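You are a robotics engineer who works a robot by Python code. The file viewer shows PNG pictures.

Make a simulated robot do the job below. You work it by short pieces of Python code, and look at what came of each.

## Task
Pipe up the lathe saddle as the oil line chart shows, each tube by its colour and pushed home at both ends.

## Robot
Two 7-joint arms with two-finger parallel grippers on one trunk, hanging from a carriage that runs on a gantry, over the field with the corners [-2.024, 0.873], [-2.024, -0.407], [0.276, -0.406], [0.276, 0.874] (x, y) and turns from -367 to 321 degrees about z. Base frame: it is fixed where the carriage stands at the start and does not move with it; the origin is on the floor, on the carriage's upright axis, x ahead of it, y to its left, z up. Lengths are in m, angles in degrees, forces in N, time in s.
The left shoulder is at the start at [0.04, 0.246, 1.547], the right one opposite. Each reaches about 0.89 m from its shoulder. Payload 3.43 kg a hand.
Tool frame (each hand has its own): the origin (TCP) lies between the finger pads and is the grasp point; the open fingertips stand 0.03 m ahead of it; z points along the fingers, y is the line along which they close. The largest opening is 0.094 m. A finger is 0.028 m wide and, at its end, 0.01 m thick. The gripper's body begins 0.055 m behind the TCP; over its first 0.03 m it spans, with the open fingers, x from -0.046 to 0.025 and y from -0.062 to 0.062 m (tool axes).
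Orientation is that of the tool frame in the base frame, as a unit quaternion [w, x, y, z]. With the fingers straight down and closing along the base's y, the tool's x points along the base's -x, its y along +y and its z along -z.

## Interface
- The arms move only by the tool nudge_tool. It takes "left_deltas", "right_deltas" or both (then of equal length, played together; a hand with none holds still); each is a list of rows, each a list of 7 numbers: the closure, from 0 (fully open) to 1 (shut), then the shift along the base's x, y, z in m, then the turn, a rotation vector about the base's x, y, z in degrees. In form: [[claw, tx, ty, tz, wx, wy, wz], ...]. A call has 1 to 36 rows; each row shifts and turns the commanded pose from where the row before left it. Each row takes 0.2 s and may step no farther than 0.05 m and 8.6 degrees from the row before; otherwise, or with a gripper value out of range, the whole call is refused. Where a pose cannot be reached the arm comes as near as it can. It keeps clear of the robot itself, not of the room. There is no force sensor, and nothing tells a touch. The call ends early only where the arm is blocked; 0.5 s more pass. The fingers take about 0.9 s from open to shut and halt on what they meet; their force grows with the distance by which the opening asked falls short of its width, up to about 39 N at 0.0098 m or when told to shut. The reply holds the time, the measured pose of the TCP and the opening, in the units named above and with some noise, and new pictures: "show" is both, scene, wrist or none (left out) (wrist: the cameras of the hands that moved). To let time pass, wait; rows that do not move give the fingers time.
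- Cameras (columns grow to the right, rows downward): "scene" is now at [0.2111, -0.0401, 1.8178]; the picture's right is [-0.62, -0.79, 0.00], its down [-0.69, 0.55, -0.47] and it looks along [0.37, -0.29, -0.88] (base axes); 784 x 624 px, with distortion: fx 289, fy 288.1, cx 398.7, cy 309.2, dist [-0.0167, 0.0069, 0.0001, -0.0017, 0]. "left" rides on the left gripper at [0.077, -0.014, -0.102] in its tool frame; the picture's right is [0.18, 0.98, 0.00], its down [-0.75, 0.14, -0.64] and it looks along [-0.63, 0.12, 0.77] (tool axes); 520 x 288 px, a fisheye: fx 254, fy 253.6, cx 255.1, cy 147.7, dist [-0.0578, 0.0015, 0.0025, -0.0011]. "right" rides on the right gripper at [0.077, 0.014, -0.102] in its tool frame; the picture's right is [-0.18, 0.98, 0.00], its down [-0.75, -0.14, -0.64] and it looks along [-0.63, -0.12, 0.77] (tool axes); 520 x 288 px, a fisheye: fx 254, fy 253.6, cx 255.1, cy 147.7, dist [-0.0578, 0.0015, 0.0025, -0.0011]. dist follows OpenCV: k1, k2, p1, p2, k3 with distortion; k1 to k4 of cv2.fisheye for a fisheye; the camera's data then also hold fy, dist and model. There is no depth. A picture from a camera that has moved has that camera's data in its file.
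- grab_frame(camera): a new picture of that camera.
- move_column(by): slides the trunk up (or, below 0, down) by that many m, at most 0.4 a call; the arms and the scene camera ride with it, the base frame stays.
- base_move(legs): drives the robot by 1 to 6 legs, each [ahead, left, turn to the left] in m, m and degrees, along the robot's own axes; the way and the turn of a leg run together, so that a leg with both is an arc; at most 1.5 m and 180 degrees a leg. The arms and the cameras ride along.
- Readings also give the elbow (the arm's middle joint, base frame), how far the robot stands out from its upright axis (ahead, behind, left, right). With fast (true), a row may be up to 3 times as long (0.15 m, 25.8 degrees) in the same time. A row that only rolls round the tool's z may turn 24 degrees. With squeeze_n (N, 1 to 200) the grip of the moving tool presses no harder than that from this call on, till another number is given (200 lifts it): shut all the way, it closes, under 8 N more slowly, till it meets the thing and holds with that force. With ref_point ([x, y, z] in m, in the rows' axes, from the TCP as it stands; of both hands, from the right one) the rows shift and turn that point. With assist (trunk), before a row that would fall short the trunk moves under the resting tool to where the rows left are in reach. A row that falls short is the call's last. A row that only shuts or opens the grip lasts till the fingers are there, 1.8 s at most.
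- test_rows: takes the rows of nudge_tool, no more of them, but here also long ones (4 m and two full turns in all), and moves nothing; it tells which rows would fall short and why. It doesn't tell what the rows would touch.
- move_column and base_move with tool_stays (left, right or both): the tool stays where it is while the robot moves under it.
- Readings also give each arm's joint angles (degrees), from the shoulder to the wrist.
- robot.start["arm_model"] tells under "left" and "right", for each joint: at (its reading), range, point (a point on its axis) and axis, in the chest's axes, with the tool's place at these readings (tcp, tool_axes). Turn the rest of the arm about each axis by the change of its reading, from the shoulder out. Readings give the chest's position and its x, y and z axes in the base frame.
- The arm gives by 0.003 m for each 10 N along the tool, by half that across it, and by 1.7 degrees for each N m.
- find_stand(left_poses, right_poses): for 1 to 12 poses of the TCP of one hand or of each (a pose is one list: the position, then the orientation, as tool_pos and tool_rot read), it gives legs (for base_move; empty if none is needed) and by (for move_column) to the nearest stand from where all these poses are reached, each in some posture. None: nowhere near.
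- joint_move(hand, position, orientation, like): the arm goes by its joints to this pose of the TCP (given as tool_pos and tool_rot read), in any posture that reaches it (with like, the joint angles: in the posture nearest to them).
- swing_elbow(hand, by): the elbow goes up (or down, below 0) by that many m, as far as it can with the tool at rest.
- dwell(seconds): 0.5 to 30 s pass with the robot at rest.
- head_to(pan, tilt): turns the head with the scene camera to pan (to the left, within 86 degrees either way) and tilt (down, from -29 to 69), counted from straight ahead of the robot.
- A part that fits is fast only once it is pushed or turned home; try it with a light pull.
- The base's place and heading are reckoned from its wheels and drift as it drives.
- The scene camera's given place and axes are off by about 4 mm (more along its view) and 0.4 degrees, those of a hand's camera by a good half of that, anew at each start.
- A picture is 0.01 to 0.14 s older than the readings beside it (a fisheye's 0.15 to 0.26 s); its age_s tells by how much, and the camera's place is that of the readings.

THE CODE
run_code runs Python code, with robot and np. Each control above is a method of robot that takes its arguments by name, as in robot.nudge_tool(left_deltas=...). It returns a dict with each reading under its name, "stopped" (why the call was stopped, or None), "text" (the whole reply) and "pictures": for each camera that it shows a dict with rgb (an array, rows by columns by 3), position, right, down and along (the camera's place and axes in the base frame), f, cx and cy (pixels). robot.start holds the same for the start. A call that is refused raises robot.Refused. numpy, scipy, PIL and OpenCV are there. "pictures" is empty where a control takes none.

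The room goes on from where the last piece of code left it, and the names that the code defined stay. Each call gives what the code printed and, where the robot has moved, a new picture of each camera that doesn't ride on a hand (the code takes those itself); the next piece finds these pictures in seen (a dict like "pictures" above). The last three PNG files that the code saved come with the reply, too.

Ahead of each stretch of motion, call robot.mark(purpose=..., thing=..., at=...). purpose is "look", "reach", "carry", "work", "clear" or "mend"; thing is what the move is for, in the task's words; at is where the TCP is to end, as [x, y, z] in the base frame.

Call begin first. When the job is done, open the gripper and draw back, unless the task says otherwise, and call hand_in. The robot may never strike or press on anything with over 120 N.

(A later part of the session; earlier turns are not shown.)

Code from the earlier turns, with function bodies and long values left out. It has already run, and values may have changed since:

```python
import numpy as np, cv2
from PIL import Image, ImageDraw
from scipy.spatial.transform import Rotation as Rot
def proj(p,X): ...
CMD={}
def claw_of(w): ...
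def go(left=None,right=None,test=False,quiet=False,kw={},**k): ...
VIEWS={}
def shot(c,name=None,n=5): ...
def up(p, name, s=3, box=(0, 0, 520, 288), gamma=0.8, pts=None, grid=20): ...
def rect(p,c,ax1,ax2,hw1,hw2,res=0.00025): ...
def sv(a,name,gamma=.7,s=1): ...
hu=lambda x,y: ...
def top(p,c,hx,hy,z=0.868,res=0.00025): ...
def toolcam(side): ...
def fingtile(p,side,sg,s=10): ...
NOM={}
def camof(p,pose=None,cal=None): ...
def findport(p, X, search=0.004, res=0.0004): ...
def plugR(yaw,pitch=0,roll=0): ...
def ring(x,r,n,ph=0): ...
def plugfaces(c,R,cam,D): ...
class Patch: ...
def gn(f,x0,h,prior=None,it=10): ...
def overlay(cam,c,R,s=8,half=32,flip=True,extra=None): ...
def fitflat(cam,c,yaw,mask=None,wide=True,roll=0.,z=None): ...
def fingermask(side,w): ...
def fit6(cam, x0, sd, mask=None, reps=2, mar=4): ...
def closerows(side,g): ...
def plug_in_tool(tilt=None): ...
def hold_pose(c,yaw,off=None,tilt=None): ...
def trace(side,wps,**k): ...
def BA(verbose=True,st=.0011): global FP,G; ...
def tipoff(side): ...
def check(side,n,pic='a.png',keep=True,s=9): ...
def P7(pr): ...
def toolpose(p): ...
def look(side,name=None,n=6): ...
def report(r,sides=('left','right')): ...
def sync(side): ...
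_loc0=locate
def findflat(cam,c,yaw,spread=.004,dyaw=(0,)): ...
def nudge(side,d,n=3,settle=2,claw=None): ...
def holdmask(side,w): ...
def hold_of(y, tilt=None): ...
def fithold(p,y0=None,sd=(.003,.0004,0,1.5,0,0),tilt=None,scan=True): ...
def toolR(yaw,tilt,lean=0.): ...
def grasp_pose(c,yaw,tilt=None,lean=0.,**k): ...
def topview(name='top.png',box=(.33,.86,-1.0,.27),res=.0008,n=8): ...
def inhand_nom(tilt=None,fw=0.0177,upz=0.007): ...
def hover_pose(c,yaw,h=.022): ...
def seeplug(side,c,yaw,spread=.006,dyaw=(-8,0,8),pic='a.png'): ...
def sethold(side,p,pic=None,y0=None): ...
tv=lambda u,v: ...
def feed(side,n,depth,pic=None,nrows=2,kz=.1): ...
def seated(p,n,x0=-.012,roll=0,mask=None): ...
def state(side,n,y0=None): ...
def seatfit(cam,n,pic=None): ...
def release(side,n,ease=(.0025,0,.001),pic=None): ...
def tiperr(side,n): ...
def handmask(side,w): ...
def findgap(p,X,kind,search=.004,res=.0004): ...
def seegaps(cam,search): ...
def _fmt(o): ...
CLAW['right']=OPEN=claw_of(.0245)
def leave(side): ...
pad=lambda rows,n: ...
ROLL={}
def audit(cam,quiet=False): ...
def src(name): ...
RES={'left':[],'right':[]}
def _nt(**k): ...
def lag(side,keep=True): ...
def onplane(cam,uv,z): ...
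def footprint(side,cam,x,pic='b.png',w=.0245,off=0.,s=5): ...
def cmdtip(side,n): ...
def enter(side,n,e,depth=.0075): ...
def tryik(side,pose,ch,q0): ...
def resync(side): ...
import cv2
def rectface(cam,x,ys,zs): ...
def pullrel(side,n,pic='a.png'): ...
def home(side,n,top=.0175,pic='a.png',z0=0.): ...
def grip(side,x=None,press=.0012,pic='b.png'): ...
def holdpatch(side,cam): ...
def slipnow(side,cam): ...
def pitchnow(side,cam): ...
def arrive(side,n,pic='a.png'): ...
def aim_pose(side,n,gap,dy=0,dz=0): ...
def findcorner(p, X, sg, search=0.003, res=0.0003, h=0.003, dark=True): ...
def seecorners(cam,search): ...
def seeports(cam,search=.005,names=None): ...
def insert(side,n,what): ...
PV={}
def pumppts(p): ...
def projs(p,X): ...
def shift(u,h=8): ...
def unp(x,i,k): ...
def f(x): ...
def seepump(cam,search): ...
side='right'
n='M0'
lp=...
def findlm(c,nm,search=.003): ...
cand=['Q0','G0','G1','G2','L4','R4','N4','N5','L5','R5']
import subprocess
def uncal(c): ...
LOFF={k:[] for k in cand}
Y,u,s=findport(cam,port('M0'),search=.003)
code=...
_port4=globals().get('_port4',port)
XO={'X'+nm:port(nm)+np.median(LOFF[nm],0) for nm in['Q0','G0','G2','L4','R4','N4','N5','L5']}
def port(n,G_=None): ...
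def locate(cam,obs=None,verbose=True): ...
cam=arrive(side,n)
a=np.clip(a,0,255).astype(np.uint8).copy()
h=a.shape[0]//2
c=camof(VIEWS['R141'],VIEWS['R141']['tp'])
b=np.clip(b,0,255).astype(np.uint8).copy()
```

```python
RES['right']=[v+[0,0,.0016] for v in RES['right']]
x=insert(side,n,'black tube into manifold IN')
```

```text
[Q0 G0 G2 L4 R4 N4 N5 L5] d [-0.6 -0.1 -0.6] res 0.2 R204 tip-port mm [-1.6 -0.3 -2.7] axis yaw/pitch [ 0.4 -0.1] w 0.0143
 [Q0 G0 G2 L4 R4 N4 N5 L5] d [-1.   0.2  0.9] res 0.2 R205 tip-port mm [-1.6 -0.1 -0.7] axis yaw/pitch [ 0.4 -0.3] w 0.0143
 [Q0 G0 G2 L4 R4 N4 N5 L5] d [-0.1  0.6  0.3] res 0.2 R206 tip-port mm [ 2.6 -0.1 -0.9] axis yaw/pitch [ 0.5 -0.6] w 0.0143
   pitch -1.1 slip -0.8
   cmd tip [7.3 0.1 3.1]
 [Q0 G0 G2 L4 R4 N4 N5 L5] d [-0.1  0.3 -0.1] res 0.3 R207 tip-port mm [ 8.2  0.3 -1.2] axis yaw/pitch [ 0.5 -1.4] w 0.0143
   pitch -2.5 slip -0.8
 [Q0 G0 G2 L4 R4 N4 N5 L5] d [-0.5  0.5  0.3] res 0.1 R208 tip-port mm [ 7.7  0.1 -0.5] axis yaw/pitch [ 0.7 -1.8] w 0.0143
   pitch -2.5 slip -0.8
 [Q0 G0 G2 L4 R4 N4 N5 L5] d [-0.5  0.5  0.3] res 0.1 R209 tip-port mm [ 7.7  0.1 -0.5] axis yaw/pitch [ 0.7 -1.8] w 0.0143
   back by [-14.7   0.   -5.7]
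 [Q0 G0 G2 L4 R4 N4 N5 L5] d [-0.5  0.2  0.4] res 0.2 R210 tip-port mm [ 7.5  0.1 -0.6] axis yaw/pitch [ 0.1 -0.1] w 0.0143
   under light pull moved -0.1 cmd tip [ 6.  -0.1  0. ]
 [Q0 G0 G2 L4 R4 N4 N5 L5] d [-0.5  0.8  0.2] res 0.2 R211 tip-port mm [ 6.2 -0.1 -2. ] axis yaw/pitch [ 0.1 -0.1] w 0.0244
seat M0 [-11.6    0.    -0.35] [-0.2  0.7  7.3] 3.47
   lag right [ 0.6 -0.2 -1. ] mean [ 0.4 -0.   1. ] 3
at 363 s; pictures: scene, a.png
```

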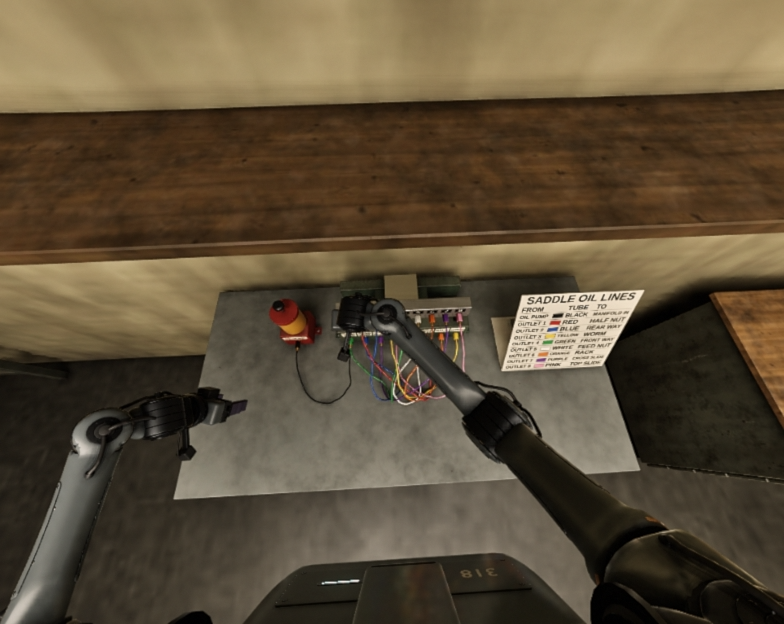

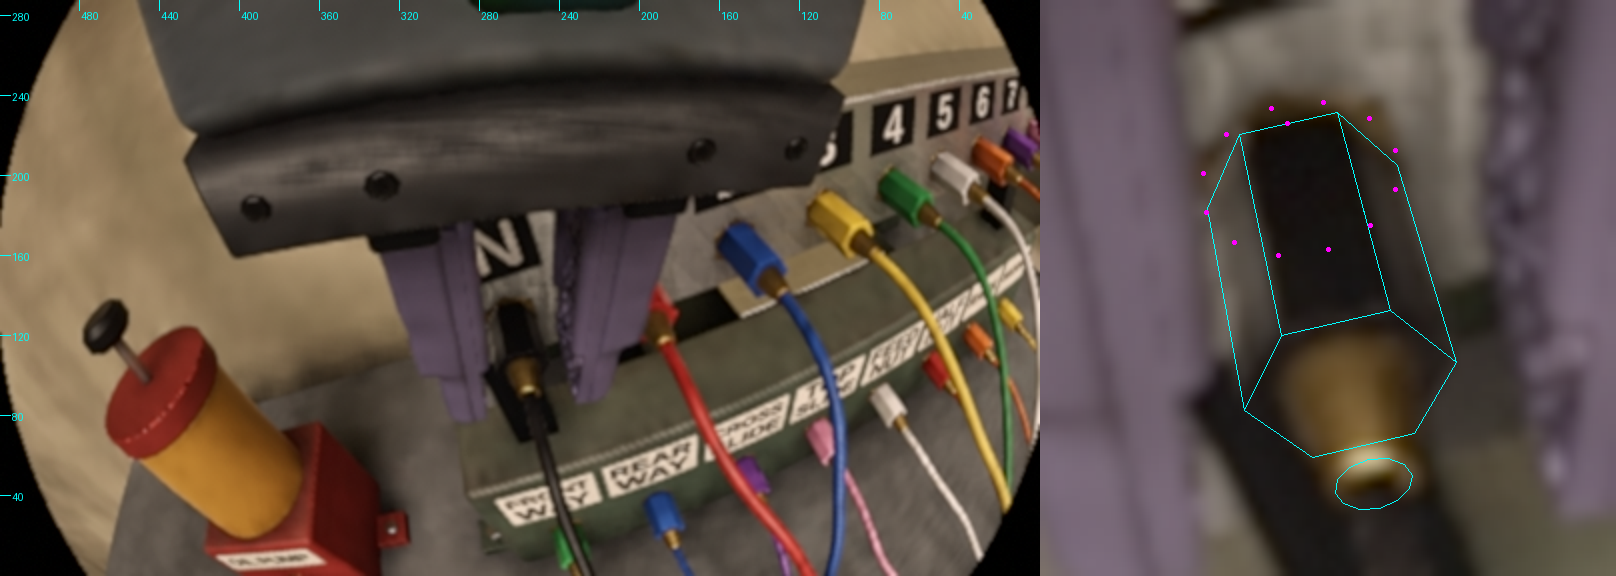

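```python
def saddlepose(v):
    pose=v['tp'];c=camof(v,pose);c['tp']=pose;m=handmask(c['cam'],c['w']);o=[]
    for i in range(7):
        X=port('G%d'%i)
        if (X-c['position'])@c['along']<0: continue
        uv=np.round(proj(c,[X+[0,a,b] for a in(-.006,.006) for b in(-.004,.005)])).astype(int)
        if uv.min()<2 or uv[:,0].max()>517 or uv[:,1].max()>285 or not m[uv[:,1],uv[:,0]].all(): continue
        Y,u,s=findgap(c,X,'G',search=.003)
        if s>.95 and np.abs(Y-X).max()<.002: o.append(('G%d'%i,u,1.01))
    if len(o)<2: return c,o
    p2,_=_loc0(c,o,False);return camof(v,p2),o
rowsI=[]
for k in['Laud1','L121','L132','R141','L161','L170','L180','L181','R203']:
    c,o=saddlepose(VIEWS[k]);ims=[]
    for i in range(8):
        X=port('S%d'%i)+[-.016,0,0];a=rect(c,X,(0,-1,0),(-1,0,0),.016,.024,.0002);a=(np.clip(a/255.,0,1)**.6*255).astype(np.uint8).copy()
        for xx in(0,-.022,-.032):
            yy=int(120+(-.016-xx)/.0002);cv2.line(a,(0,yy),(14,yy),(0,255,255));cv2.line(a,(146,yy),(160,yy),(0,255,255))
        ims.append(a)
    im=np.hstack(ims);cv2.putText(im,k+' %d'%len(o),(4,16),0,.55,(255,255,0));rowsI.append(im)
Image.fromarray(np.vstack(rowsI[:5])).save('a.png');Image.fromarray(np.vstack(rowsI[5:])).save('b.png')
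```

```text
at 363 s; pictures: a.png, b.png
```

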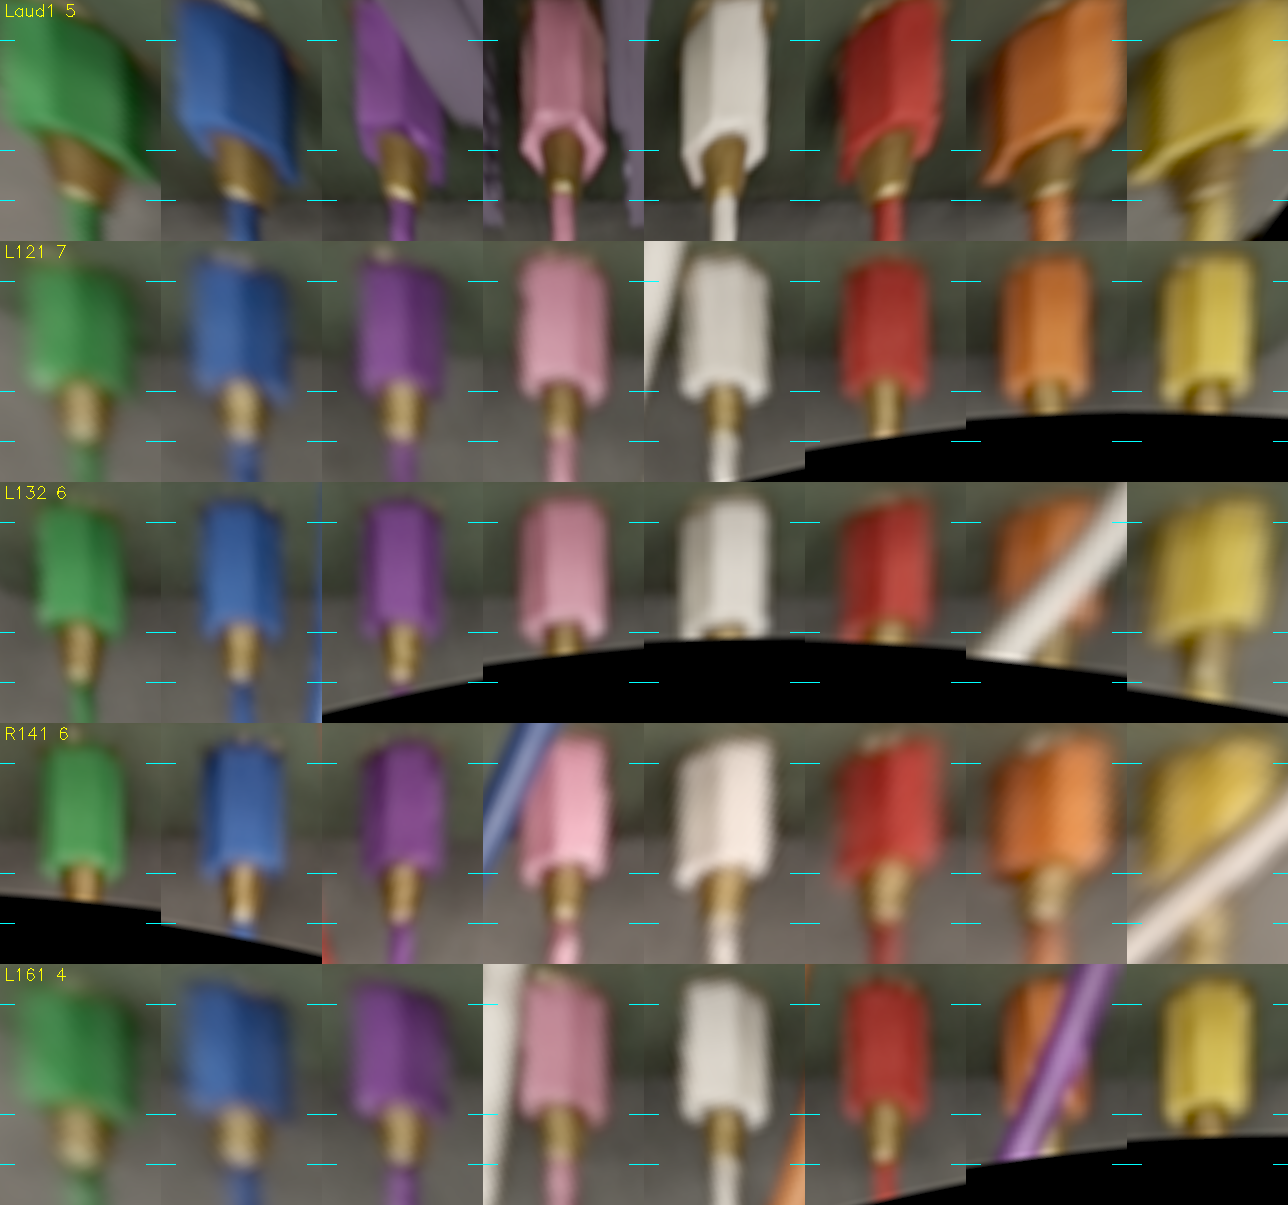

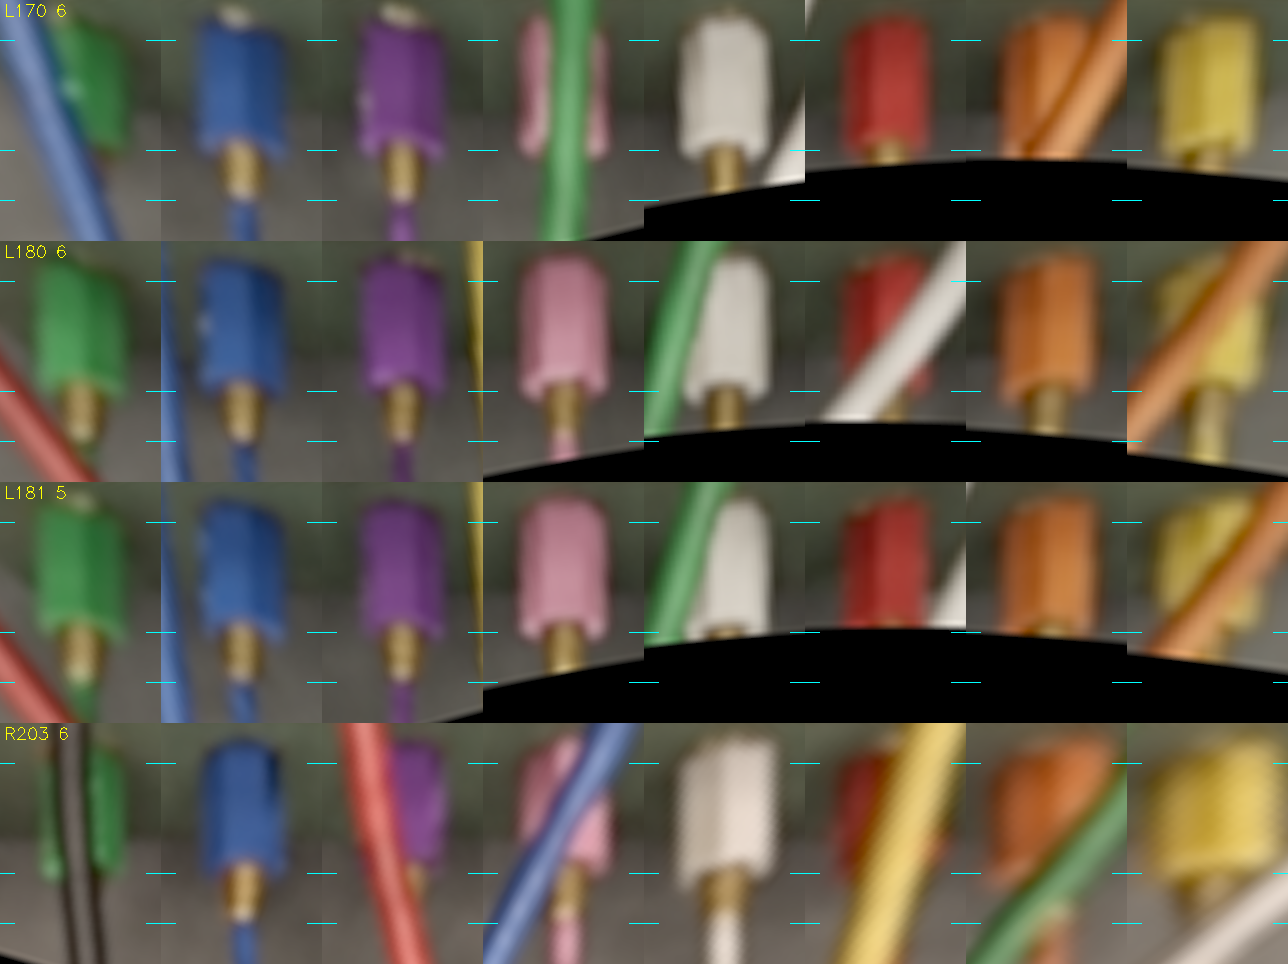

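```python
cam,e=check('right','M0',pic=None,keep=False);ROLL['M0']=10;ROLL['M7']=-6;audit(cam);resync('right');resync('left')
t,R=CMD['right'];UPR=np.array([0,-.225,.974])
WR=[(t+np.array([-.02,0,0])+.028*UPR,R,OPEN),(*lp((.69,-.29,1.095),-5,1),OPEN),(*lp((.58,-.45,1.09),-10,.8),.3),(*lp((.52,-.66,1.06),-12,.5),0.)]
t,R=CMD['left'];WL=[(t+[-.05,.01,.015],R,0.)]
robot.mark(purpose='clear',thing='black tube',at=list(map(float,WR[-1][0])))
r=go(right=WR,left=WL,step=.04,settle=2)
S=topview()
a=shot('right',None,6);b=shot('left',None,6);up(a,'a.png');up(b,'b.png')
```

```text
[Q0 G0 G2 L4 R4 N4 N5 L5] d [-0.5  0.8  0.2] res 0.2 R212 tip-port mm [ 6.2 -0.1 -2. ] axis yaw/pitch [ 0.1 -0.1] w 0.0244
audit {'M0': np.float64(-12.1), 'M2': np.float64(-10.8), 'M3': np.float64(-10.9), 'M4': np.float64(-10.9), 'M5': np.float64(-11.0), 'S1': np.float64(-11.5), 'S2': np.float64(-11.6), 'S3': np.float64(-11.9)}
Traceback (most recent call last):
  File "code189", line 6, in <module>
    r=go(right=WR,left=WL,step=.04,settle=2)
RuntimeError: not moved: right hand would fall short: row 6, 7, 8, 9 (row 6: joint 5, 7 at its end (1 is at the shoulder); short by 0.037 m and 1.0 degrees; another posture of the arm reaches the last pose; with assist the robot looks for a place from which the rows are in reach)
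at 363 s; pictures: scene
```

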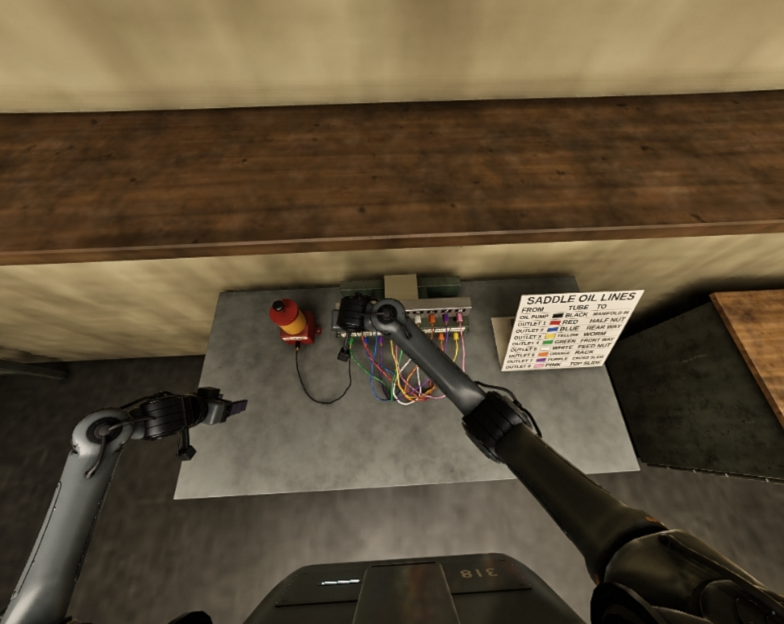

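```python
p=shot('right','Rm1',16);p['tp']=VIEWS['R212']['tp'];ims=[]
for k,i in(('Rm1',0),('R149',1),('R117',8)):
    v=VIEWS[k];pose=v['tp'];c=camof(v,pose);X=port('R%d'%i);Y,u,s=findcorner(c,X,-1,search=.002,h=.0022);print(k,np.round((Y-X)*1000,2),round(s,2))
    if s>.9: pose=(pose[0]-(Y-X),pose[1]);c=camof(v,pose)
    a=rect(c,port('M%d'%i)+[-.016,0,0],(0,-1,0),(-1,0,0),.016,.034,.0001);a=(np.clip(a/255.,0,1)**.55*255).astype(np.uint8).copy()
    for xx in(.008,0,-.022,-.032):
        yy=int(340+(-.016-xx)/.0001);cv2.line(a,(0,yy),(60,yy),(0,255,255));cv2.line(a,(260,yy),(320,yy),(0,255,255))
    cv2.putText(a,k,(4,16),0,.55,(255,255,0));ims.append(a)
Image.fromarray(np.hstack(ims)).save('a.png')
```

```text
Rm1 [ 0.   -0.24  0.21] 0.98
R149 [0.   1.79 3.07] 0.7
R117 [0.   0.22 1.82] 0.79
at 363 s; pictures: a.png
```

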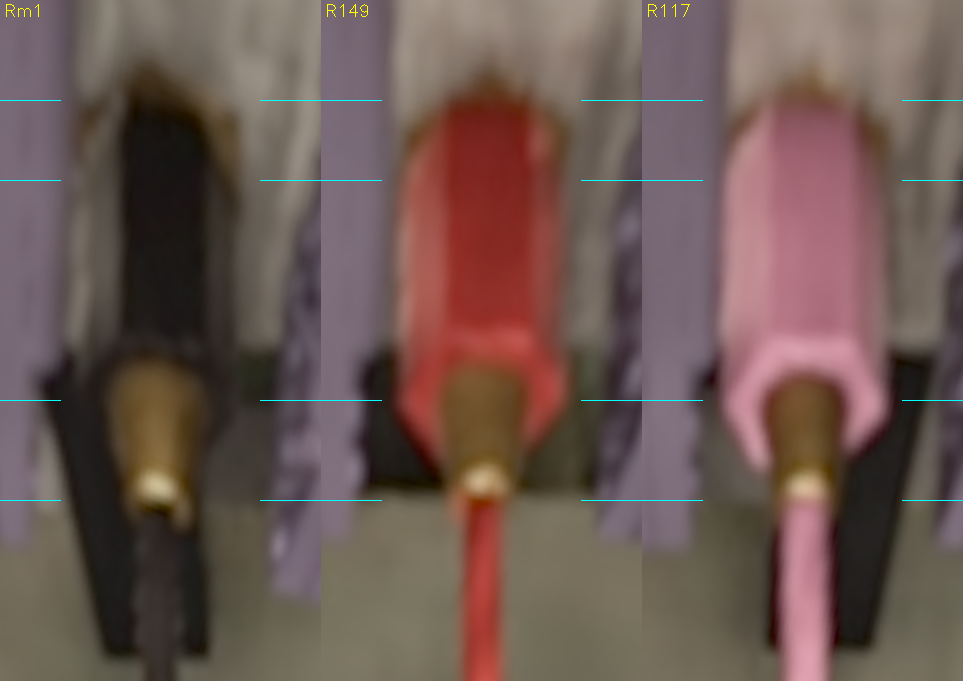

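```python
resync('right');t,R=CMD['right'];print(t,OPEN)
UPR=np.array([0,-.225,.974])
c={}
c['a']=[(t+[-.02,0,0]+.028*UPR,R,OPEN),(*lp((.69,-.29,1.095),-5,1),OPEN),(*lp((.595,-.295,1.09),-27,.9),.3),(*lp((.52,-.385,1.07),-58,.4),0.)]
c['b']=[(t+[-.02,0,0]+.028*UPR,R,OPEN),(*lp((.69,-.29,1.095),-5,1),OPEN),(*lp((.595,-.295,1.095),-20,.9),.3),(*lp((.53,-.31,1.09),-35,.7),0.)]
c['c']=[(t+[-.02,0,0]+.028*UPR,R,OPEN),(*lp((.69,-.28,1.095),-10,1),OPEN),(*lp((.595,-.295,1.08),-27,.9),.3),(*lp((.52,-.385,1.04),-58,.4),0.)]
for k,w in c.items():
    print(k)
    try:
        r=go(right=w,step=.04,test=True);print(r if isinstance(r,str) else (r.get('text') if isinstance(r,dict) else r))
    except Exception as e: print('ERR',e)
```

```text
[ 0.7718 -0.2624  1.0674] 0.7399150743099787
a
12 rows: right hand would fall short: row 5, 6, 7, 8, 9, 10, 11, 12 (row 5: joint 5, 7 at its end (1 is at the shoulder); short by 0.02 m and 4.0 degrees; another posture of the arm reaches the last pose; with assist the robot looks for a place from which the rows are in reach)
None
b
9 rows: right hand would fall short: row 5, 6, 7, 8, 9 (row 5: joint 5, 7 at its end (1 is at the shoulder); short by 0.023 m and 4.0 degrees; another posture of the arm reaches the last pose; with assist the robot looks for a place from which the rows are in reach)
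None
c
11 rows: right hand would fall short: row 4, 5, 6, 7, 8, 9, 10, 11 (row 4: the arm would meet the robot's body; short by 0.034 m and 5.0 degrees; another posture of the arm reaches the last pose; with assist the robot looks for a place from which the rows are in reach)
None
at 363 s; pictures: scene
```

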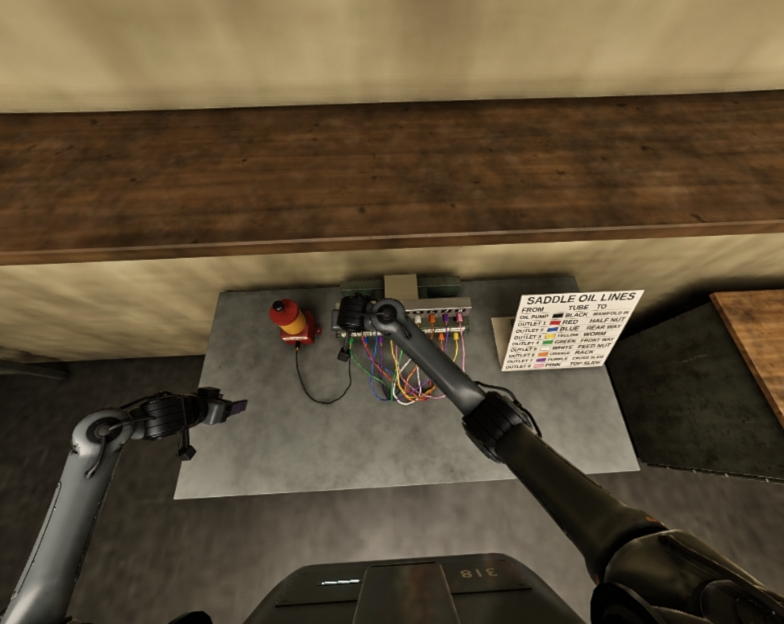

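```python
c={}
w0=(t+[-.02,0,0]+.028*UPR,R,OPEN)
c['d']=[w0,(*lp((.70,-.29,1.095),0,1),OPEN),(*lp((.63,-.40,1.095),0,.5),.3),(*lp((.56,-.55,1.09),0,0),0.)]
c['e']=[w0,(*lp((.70,-.29,1.095),0,.5),OPEN),(*lp((.62,-.34,1.095),0,0),.3),(*lp((.55,-.42,1.09),0,0),0.)]
c['f']=[w0,(*lp((.70,-.29,1.095),5,1),OPEN),(*lp((.62,-.36,1.095),15,.8),.3),(*lp((.55,-.45,1.09),20,.5),0.)]
c['g']=[w0,(*lp((.71,-.31,1.09),-5,.7),OPEN),(*lp((.65,-.42,1.09),-15,0),.3),(*lp((.55,-.55,1.08),-30,0),0.)]
c['h']=[w0,(*lp((.69,-.29,1.095),-5,1),OPEN),(*lp((.66,-.30,1.095),-5,1),0.)]
for k,w in c.items():
    print(k)
    try:
        r=go(right=w,step=.04,test=True)
    except Exception as e: print('ERR',e)
```

```text
d
12 rows: right hand would fall short: row 7, 8, 9 (row 7: joint 5, 7 at its end (1 is at the shoulder); short by 0.019 m and 1.0 degrees; another posture of the arm reaches the last pose; with assist the robot looks for a place from which the rows are in reach)
e
9 rows: right hand would fall short: row 5, 6, 7, 8, 9 (row 5: joint 5, 7 at its end (1 is at the shoulder); short by 0.034 m and 2.0 degrees; another posture of the arm reaches the last pose; with assist the robot looks for a place from which the rows are in reach)
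f
10 rows: every row is in reach
g
11 rows: every row is in reach
h
5 rows: every row is in reach
at 363 s; pictures: scene
```

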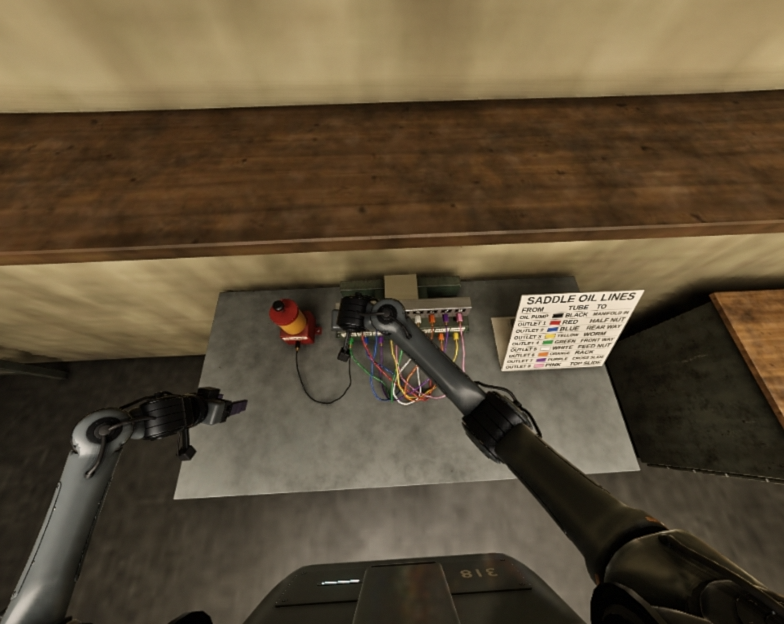

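```python
for w in c['g']: print(np.round(w[0],3), np.round(w[0]+w[1][:,2]*.03,3), w[2])
print(np.round(t+R[:,2]*.03,3))
c['i']=[w0,(*lp((.71,-.31,1.09),-5,.7),OPEN),(*lp((.65,-.42,1.09),-15,0),.3),(*lp((.54,-.60,1.08),-35,0),0.)]
go(right=c['i'],step=.04,test=True)
resync('left');tl,Rl=CMD['left']
WL=[(tl+[-.05,.01,.015],Rl,0.)]
go(left=WL,right=c['i'],step=.04,test=True)
```

```text
[ 0.752 -0.269  1.095] [ 0.759 -0.262  1.066] 0.7399150743099787
[ 0.698 -0.313  1.115] [ 0.705 -0.309  1.086] 0.7399150743099787
[ 0.639 -0.417  1.115] [ 0.646 -0.419  1.086] 0.3
[ 0.54  -0.544  1.105] [ 0.546 -0.548  1.076] 0.0
[ 0.779 -0.256  1.039]
13 rows: every row is in reach
13 rows: every row is in reach
at 363 s; pictures: scene
```

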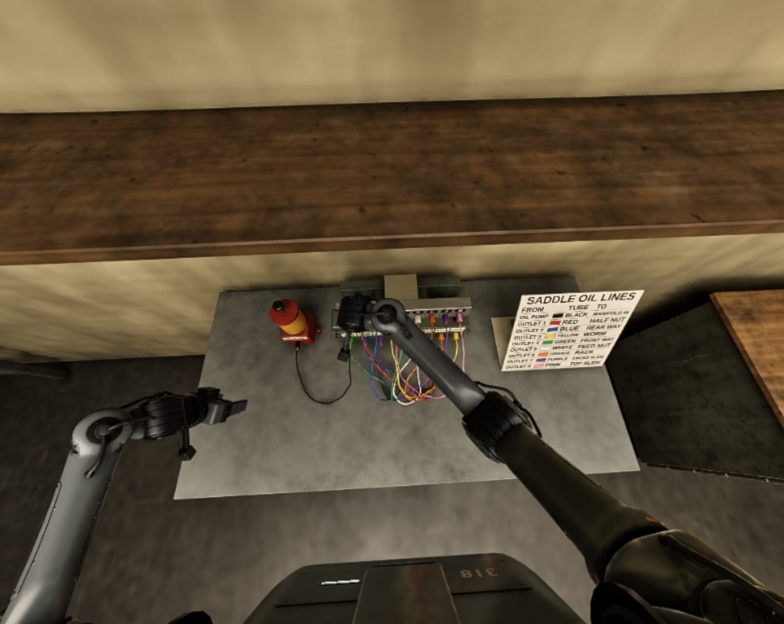

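```python
robot.mark(purpose='clear',thing='black tube',at=[float(v) for v in c['i'][-1][0]])
WL=[(tl,Rl,0.)]
r=go(left=WL,right=c['i'],step=.04,settle=2)
S=topview()
```

```text
left t 366.1 pos [0.5782 0.0528 1.0465] err mm [-0.2 -0.5  0.7] rot [-0.1  0.1  0. ] w 0.0925 q [-25, 42, 17, 107, -71, -40, 62]
right t 366.1 pos [ 0.5301 -0.5925  1.1052] err mm [-0.2  0.7 -0.3] rot [ 0.1 -0.1  0.4] w 0.0921 q [-28, 8, -5, 134, -46, -97, 89]
at 366 s; pictures: scene, top.png
```

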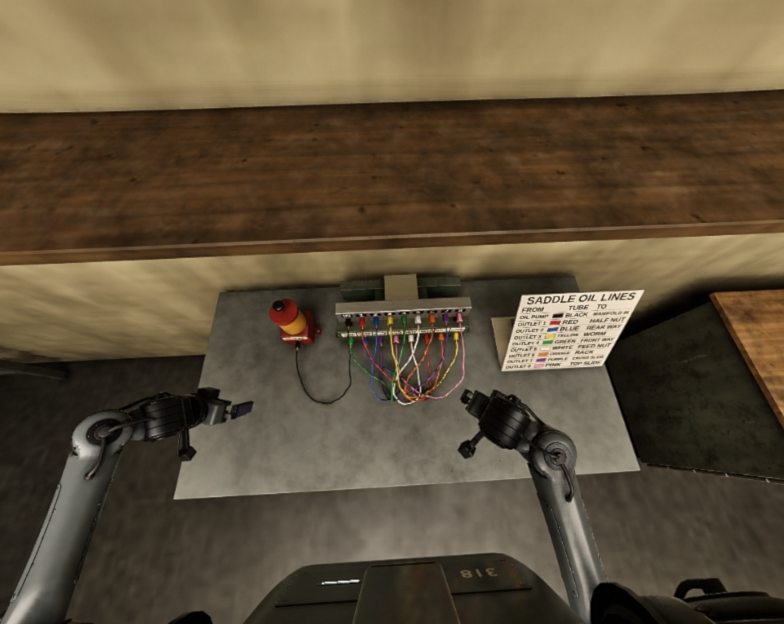

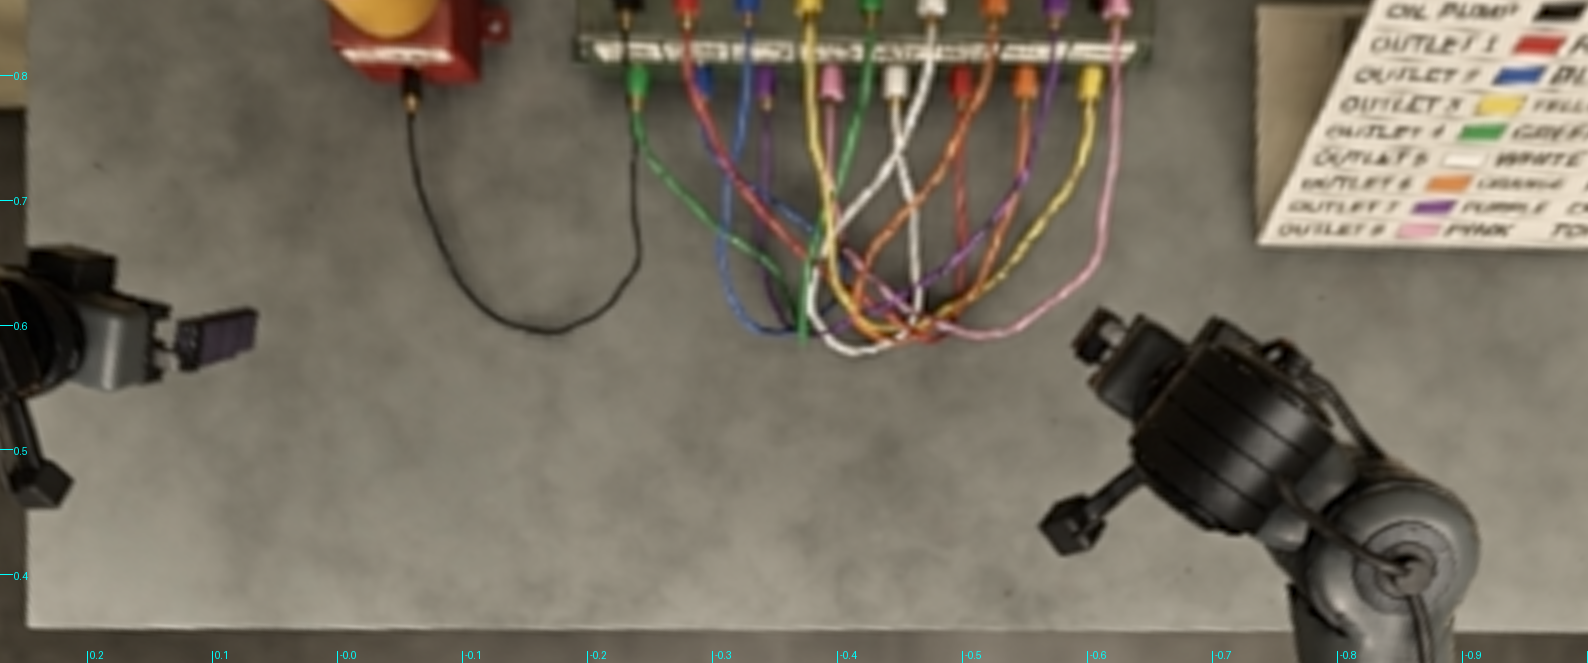

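```python
S=shot('scene',None,16)
a=np.clip(S['rgb'],0,255).astype(np.uint8)[275:415,255:495]
Image.fromarray(a).resize((240*6,140*6),Image.LANCZOS).save('fin.png')
Sr=shot('right',None,6);Image.fromarray(np.clip(Sr['rgb'],0,255).astype(np.uint8)).resize((1560,864),Image.LANCZOS).save('finr.png')
```

```text
at 366 s; pictures: fin.png, finr.png
```

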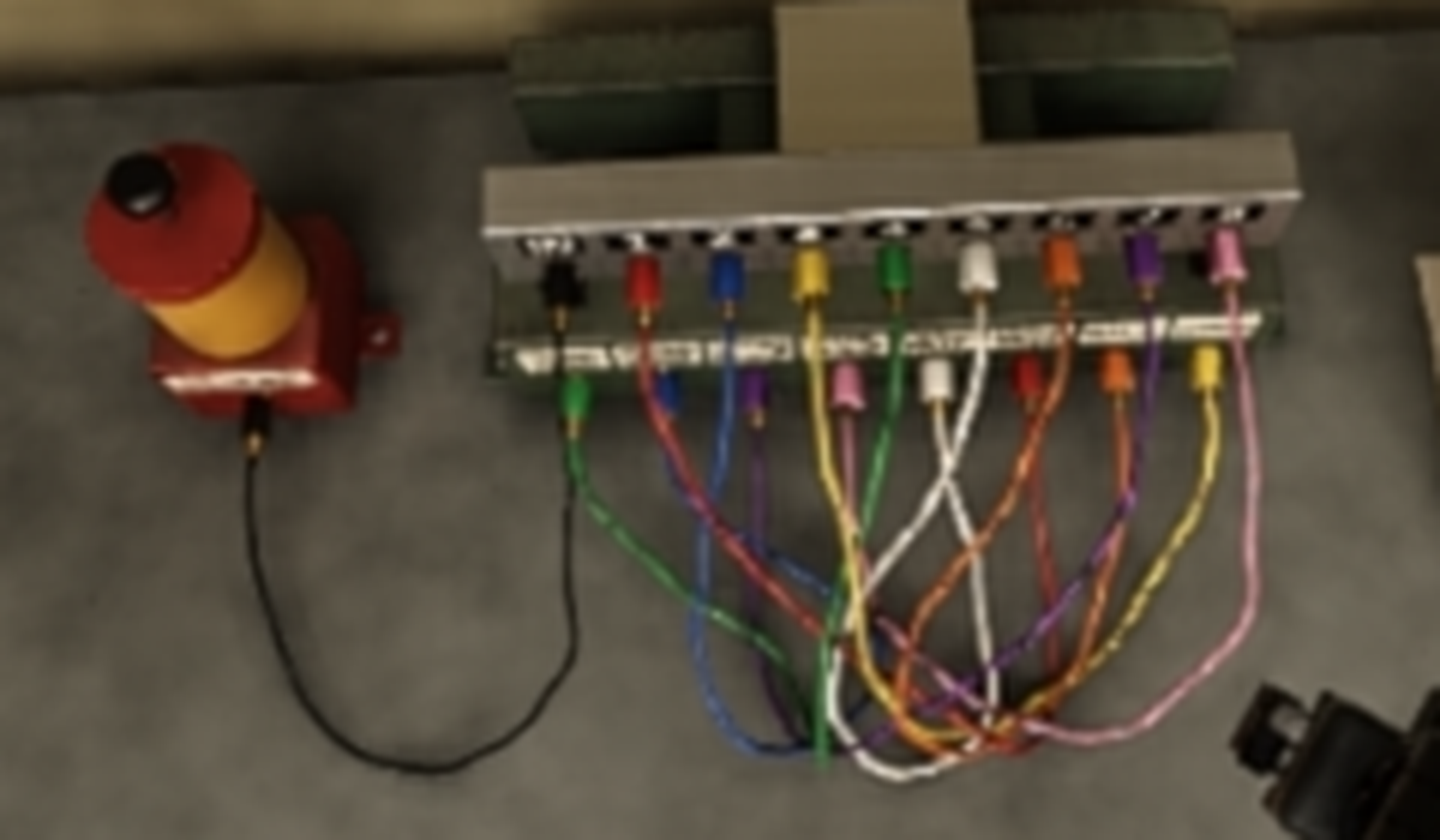

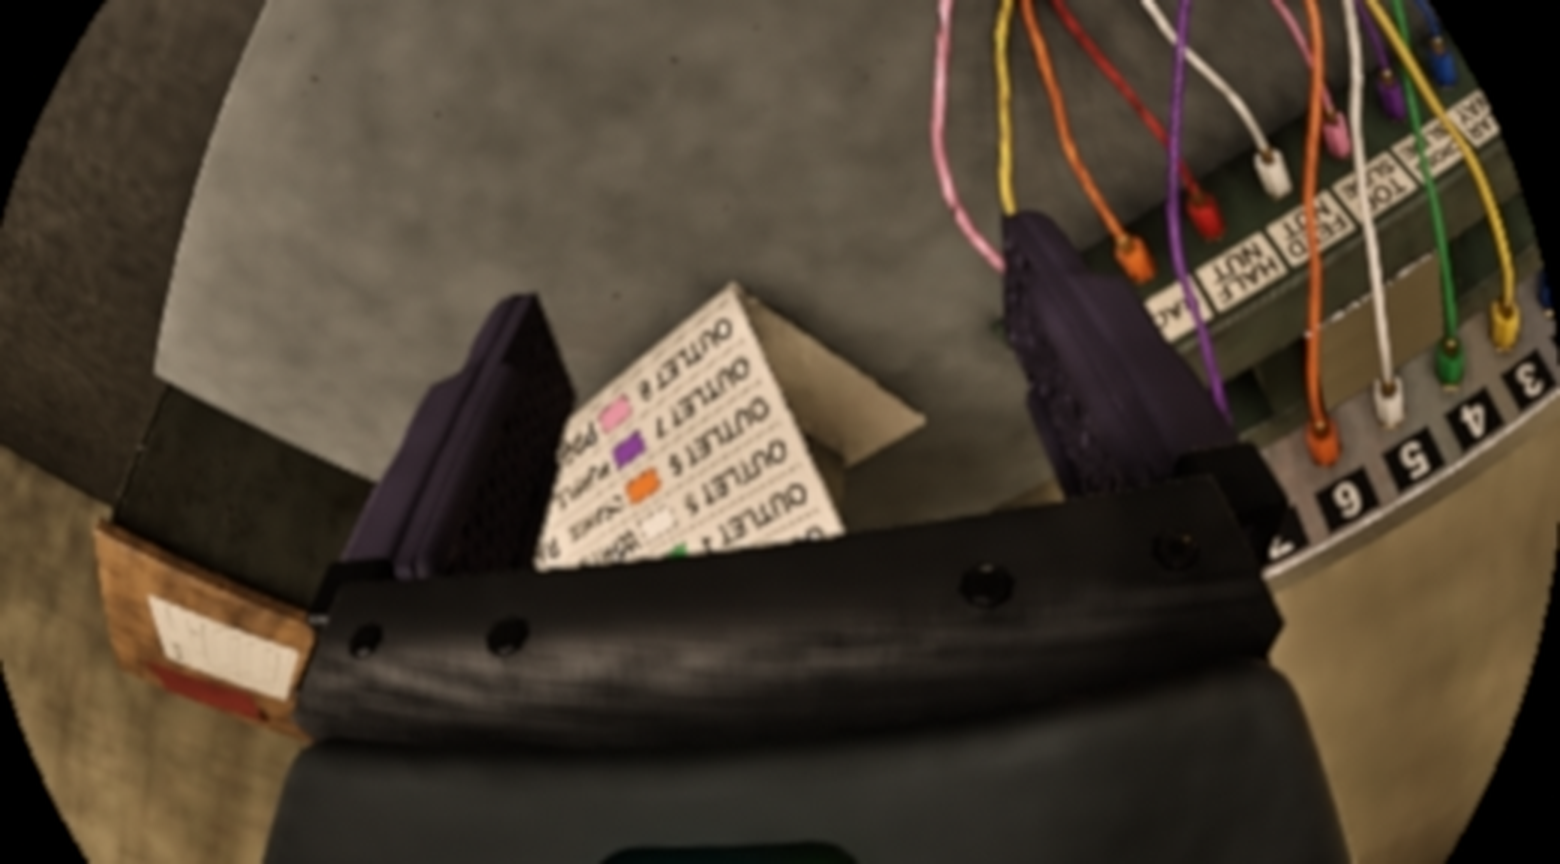

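Request:
hand_in()

```text
Handed in.
```

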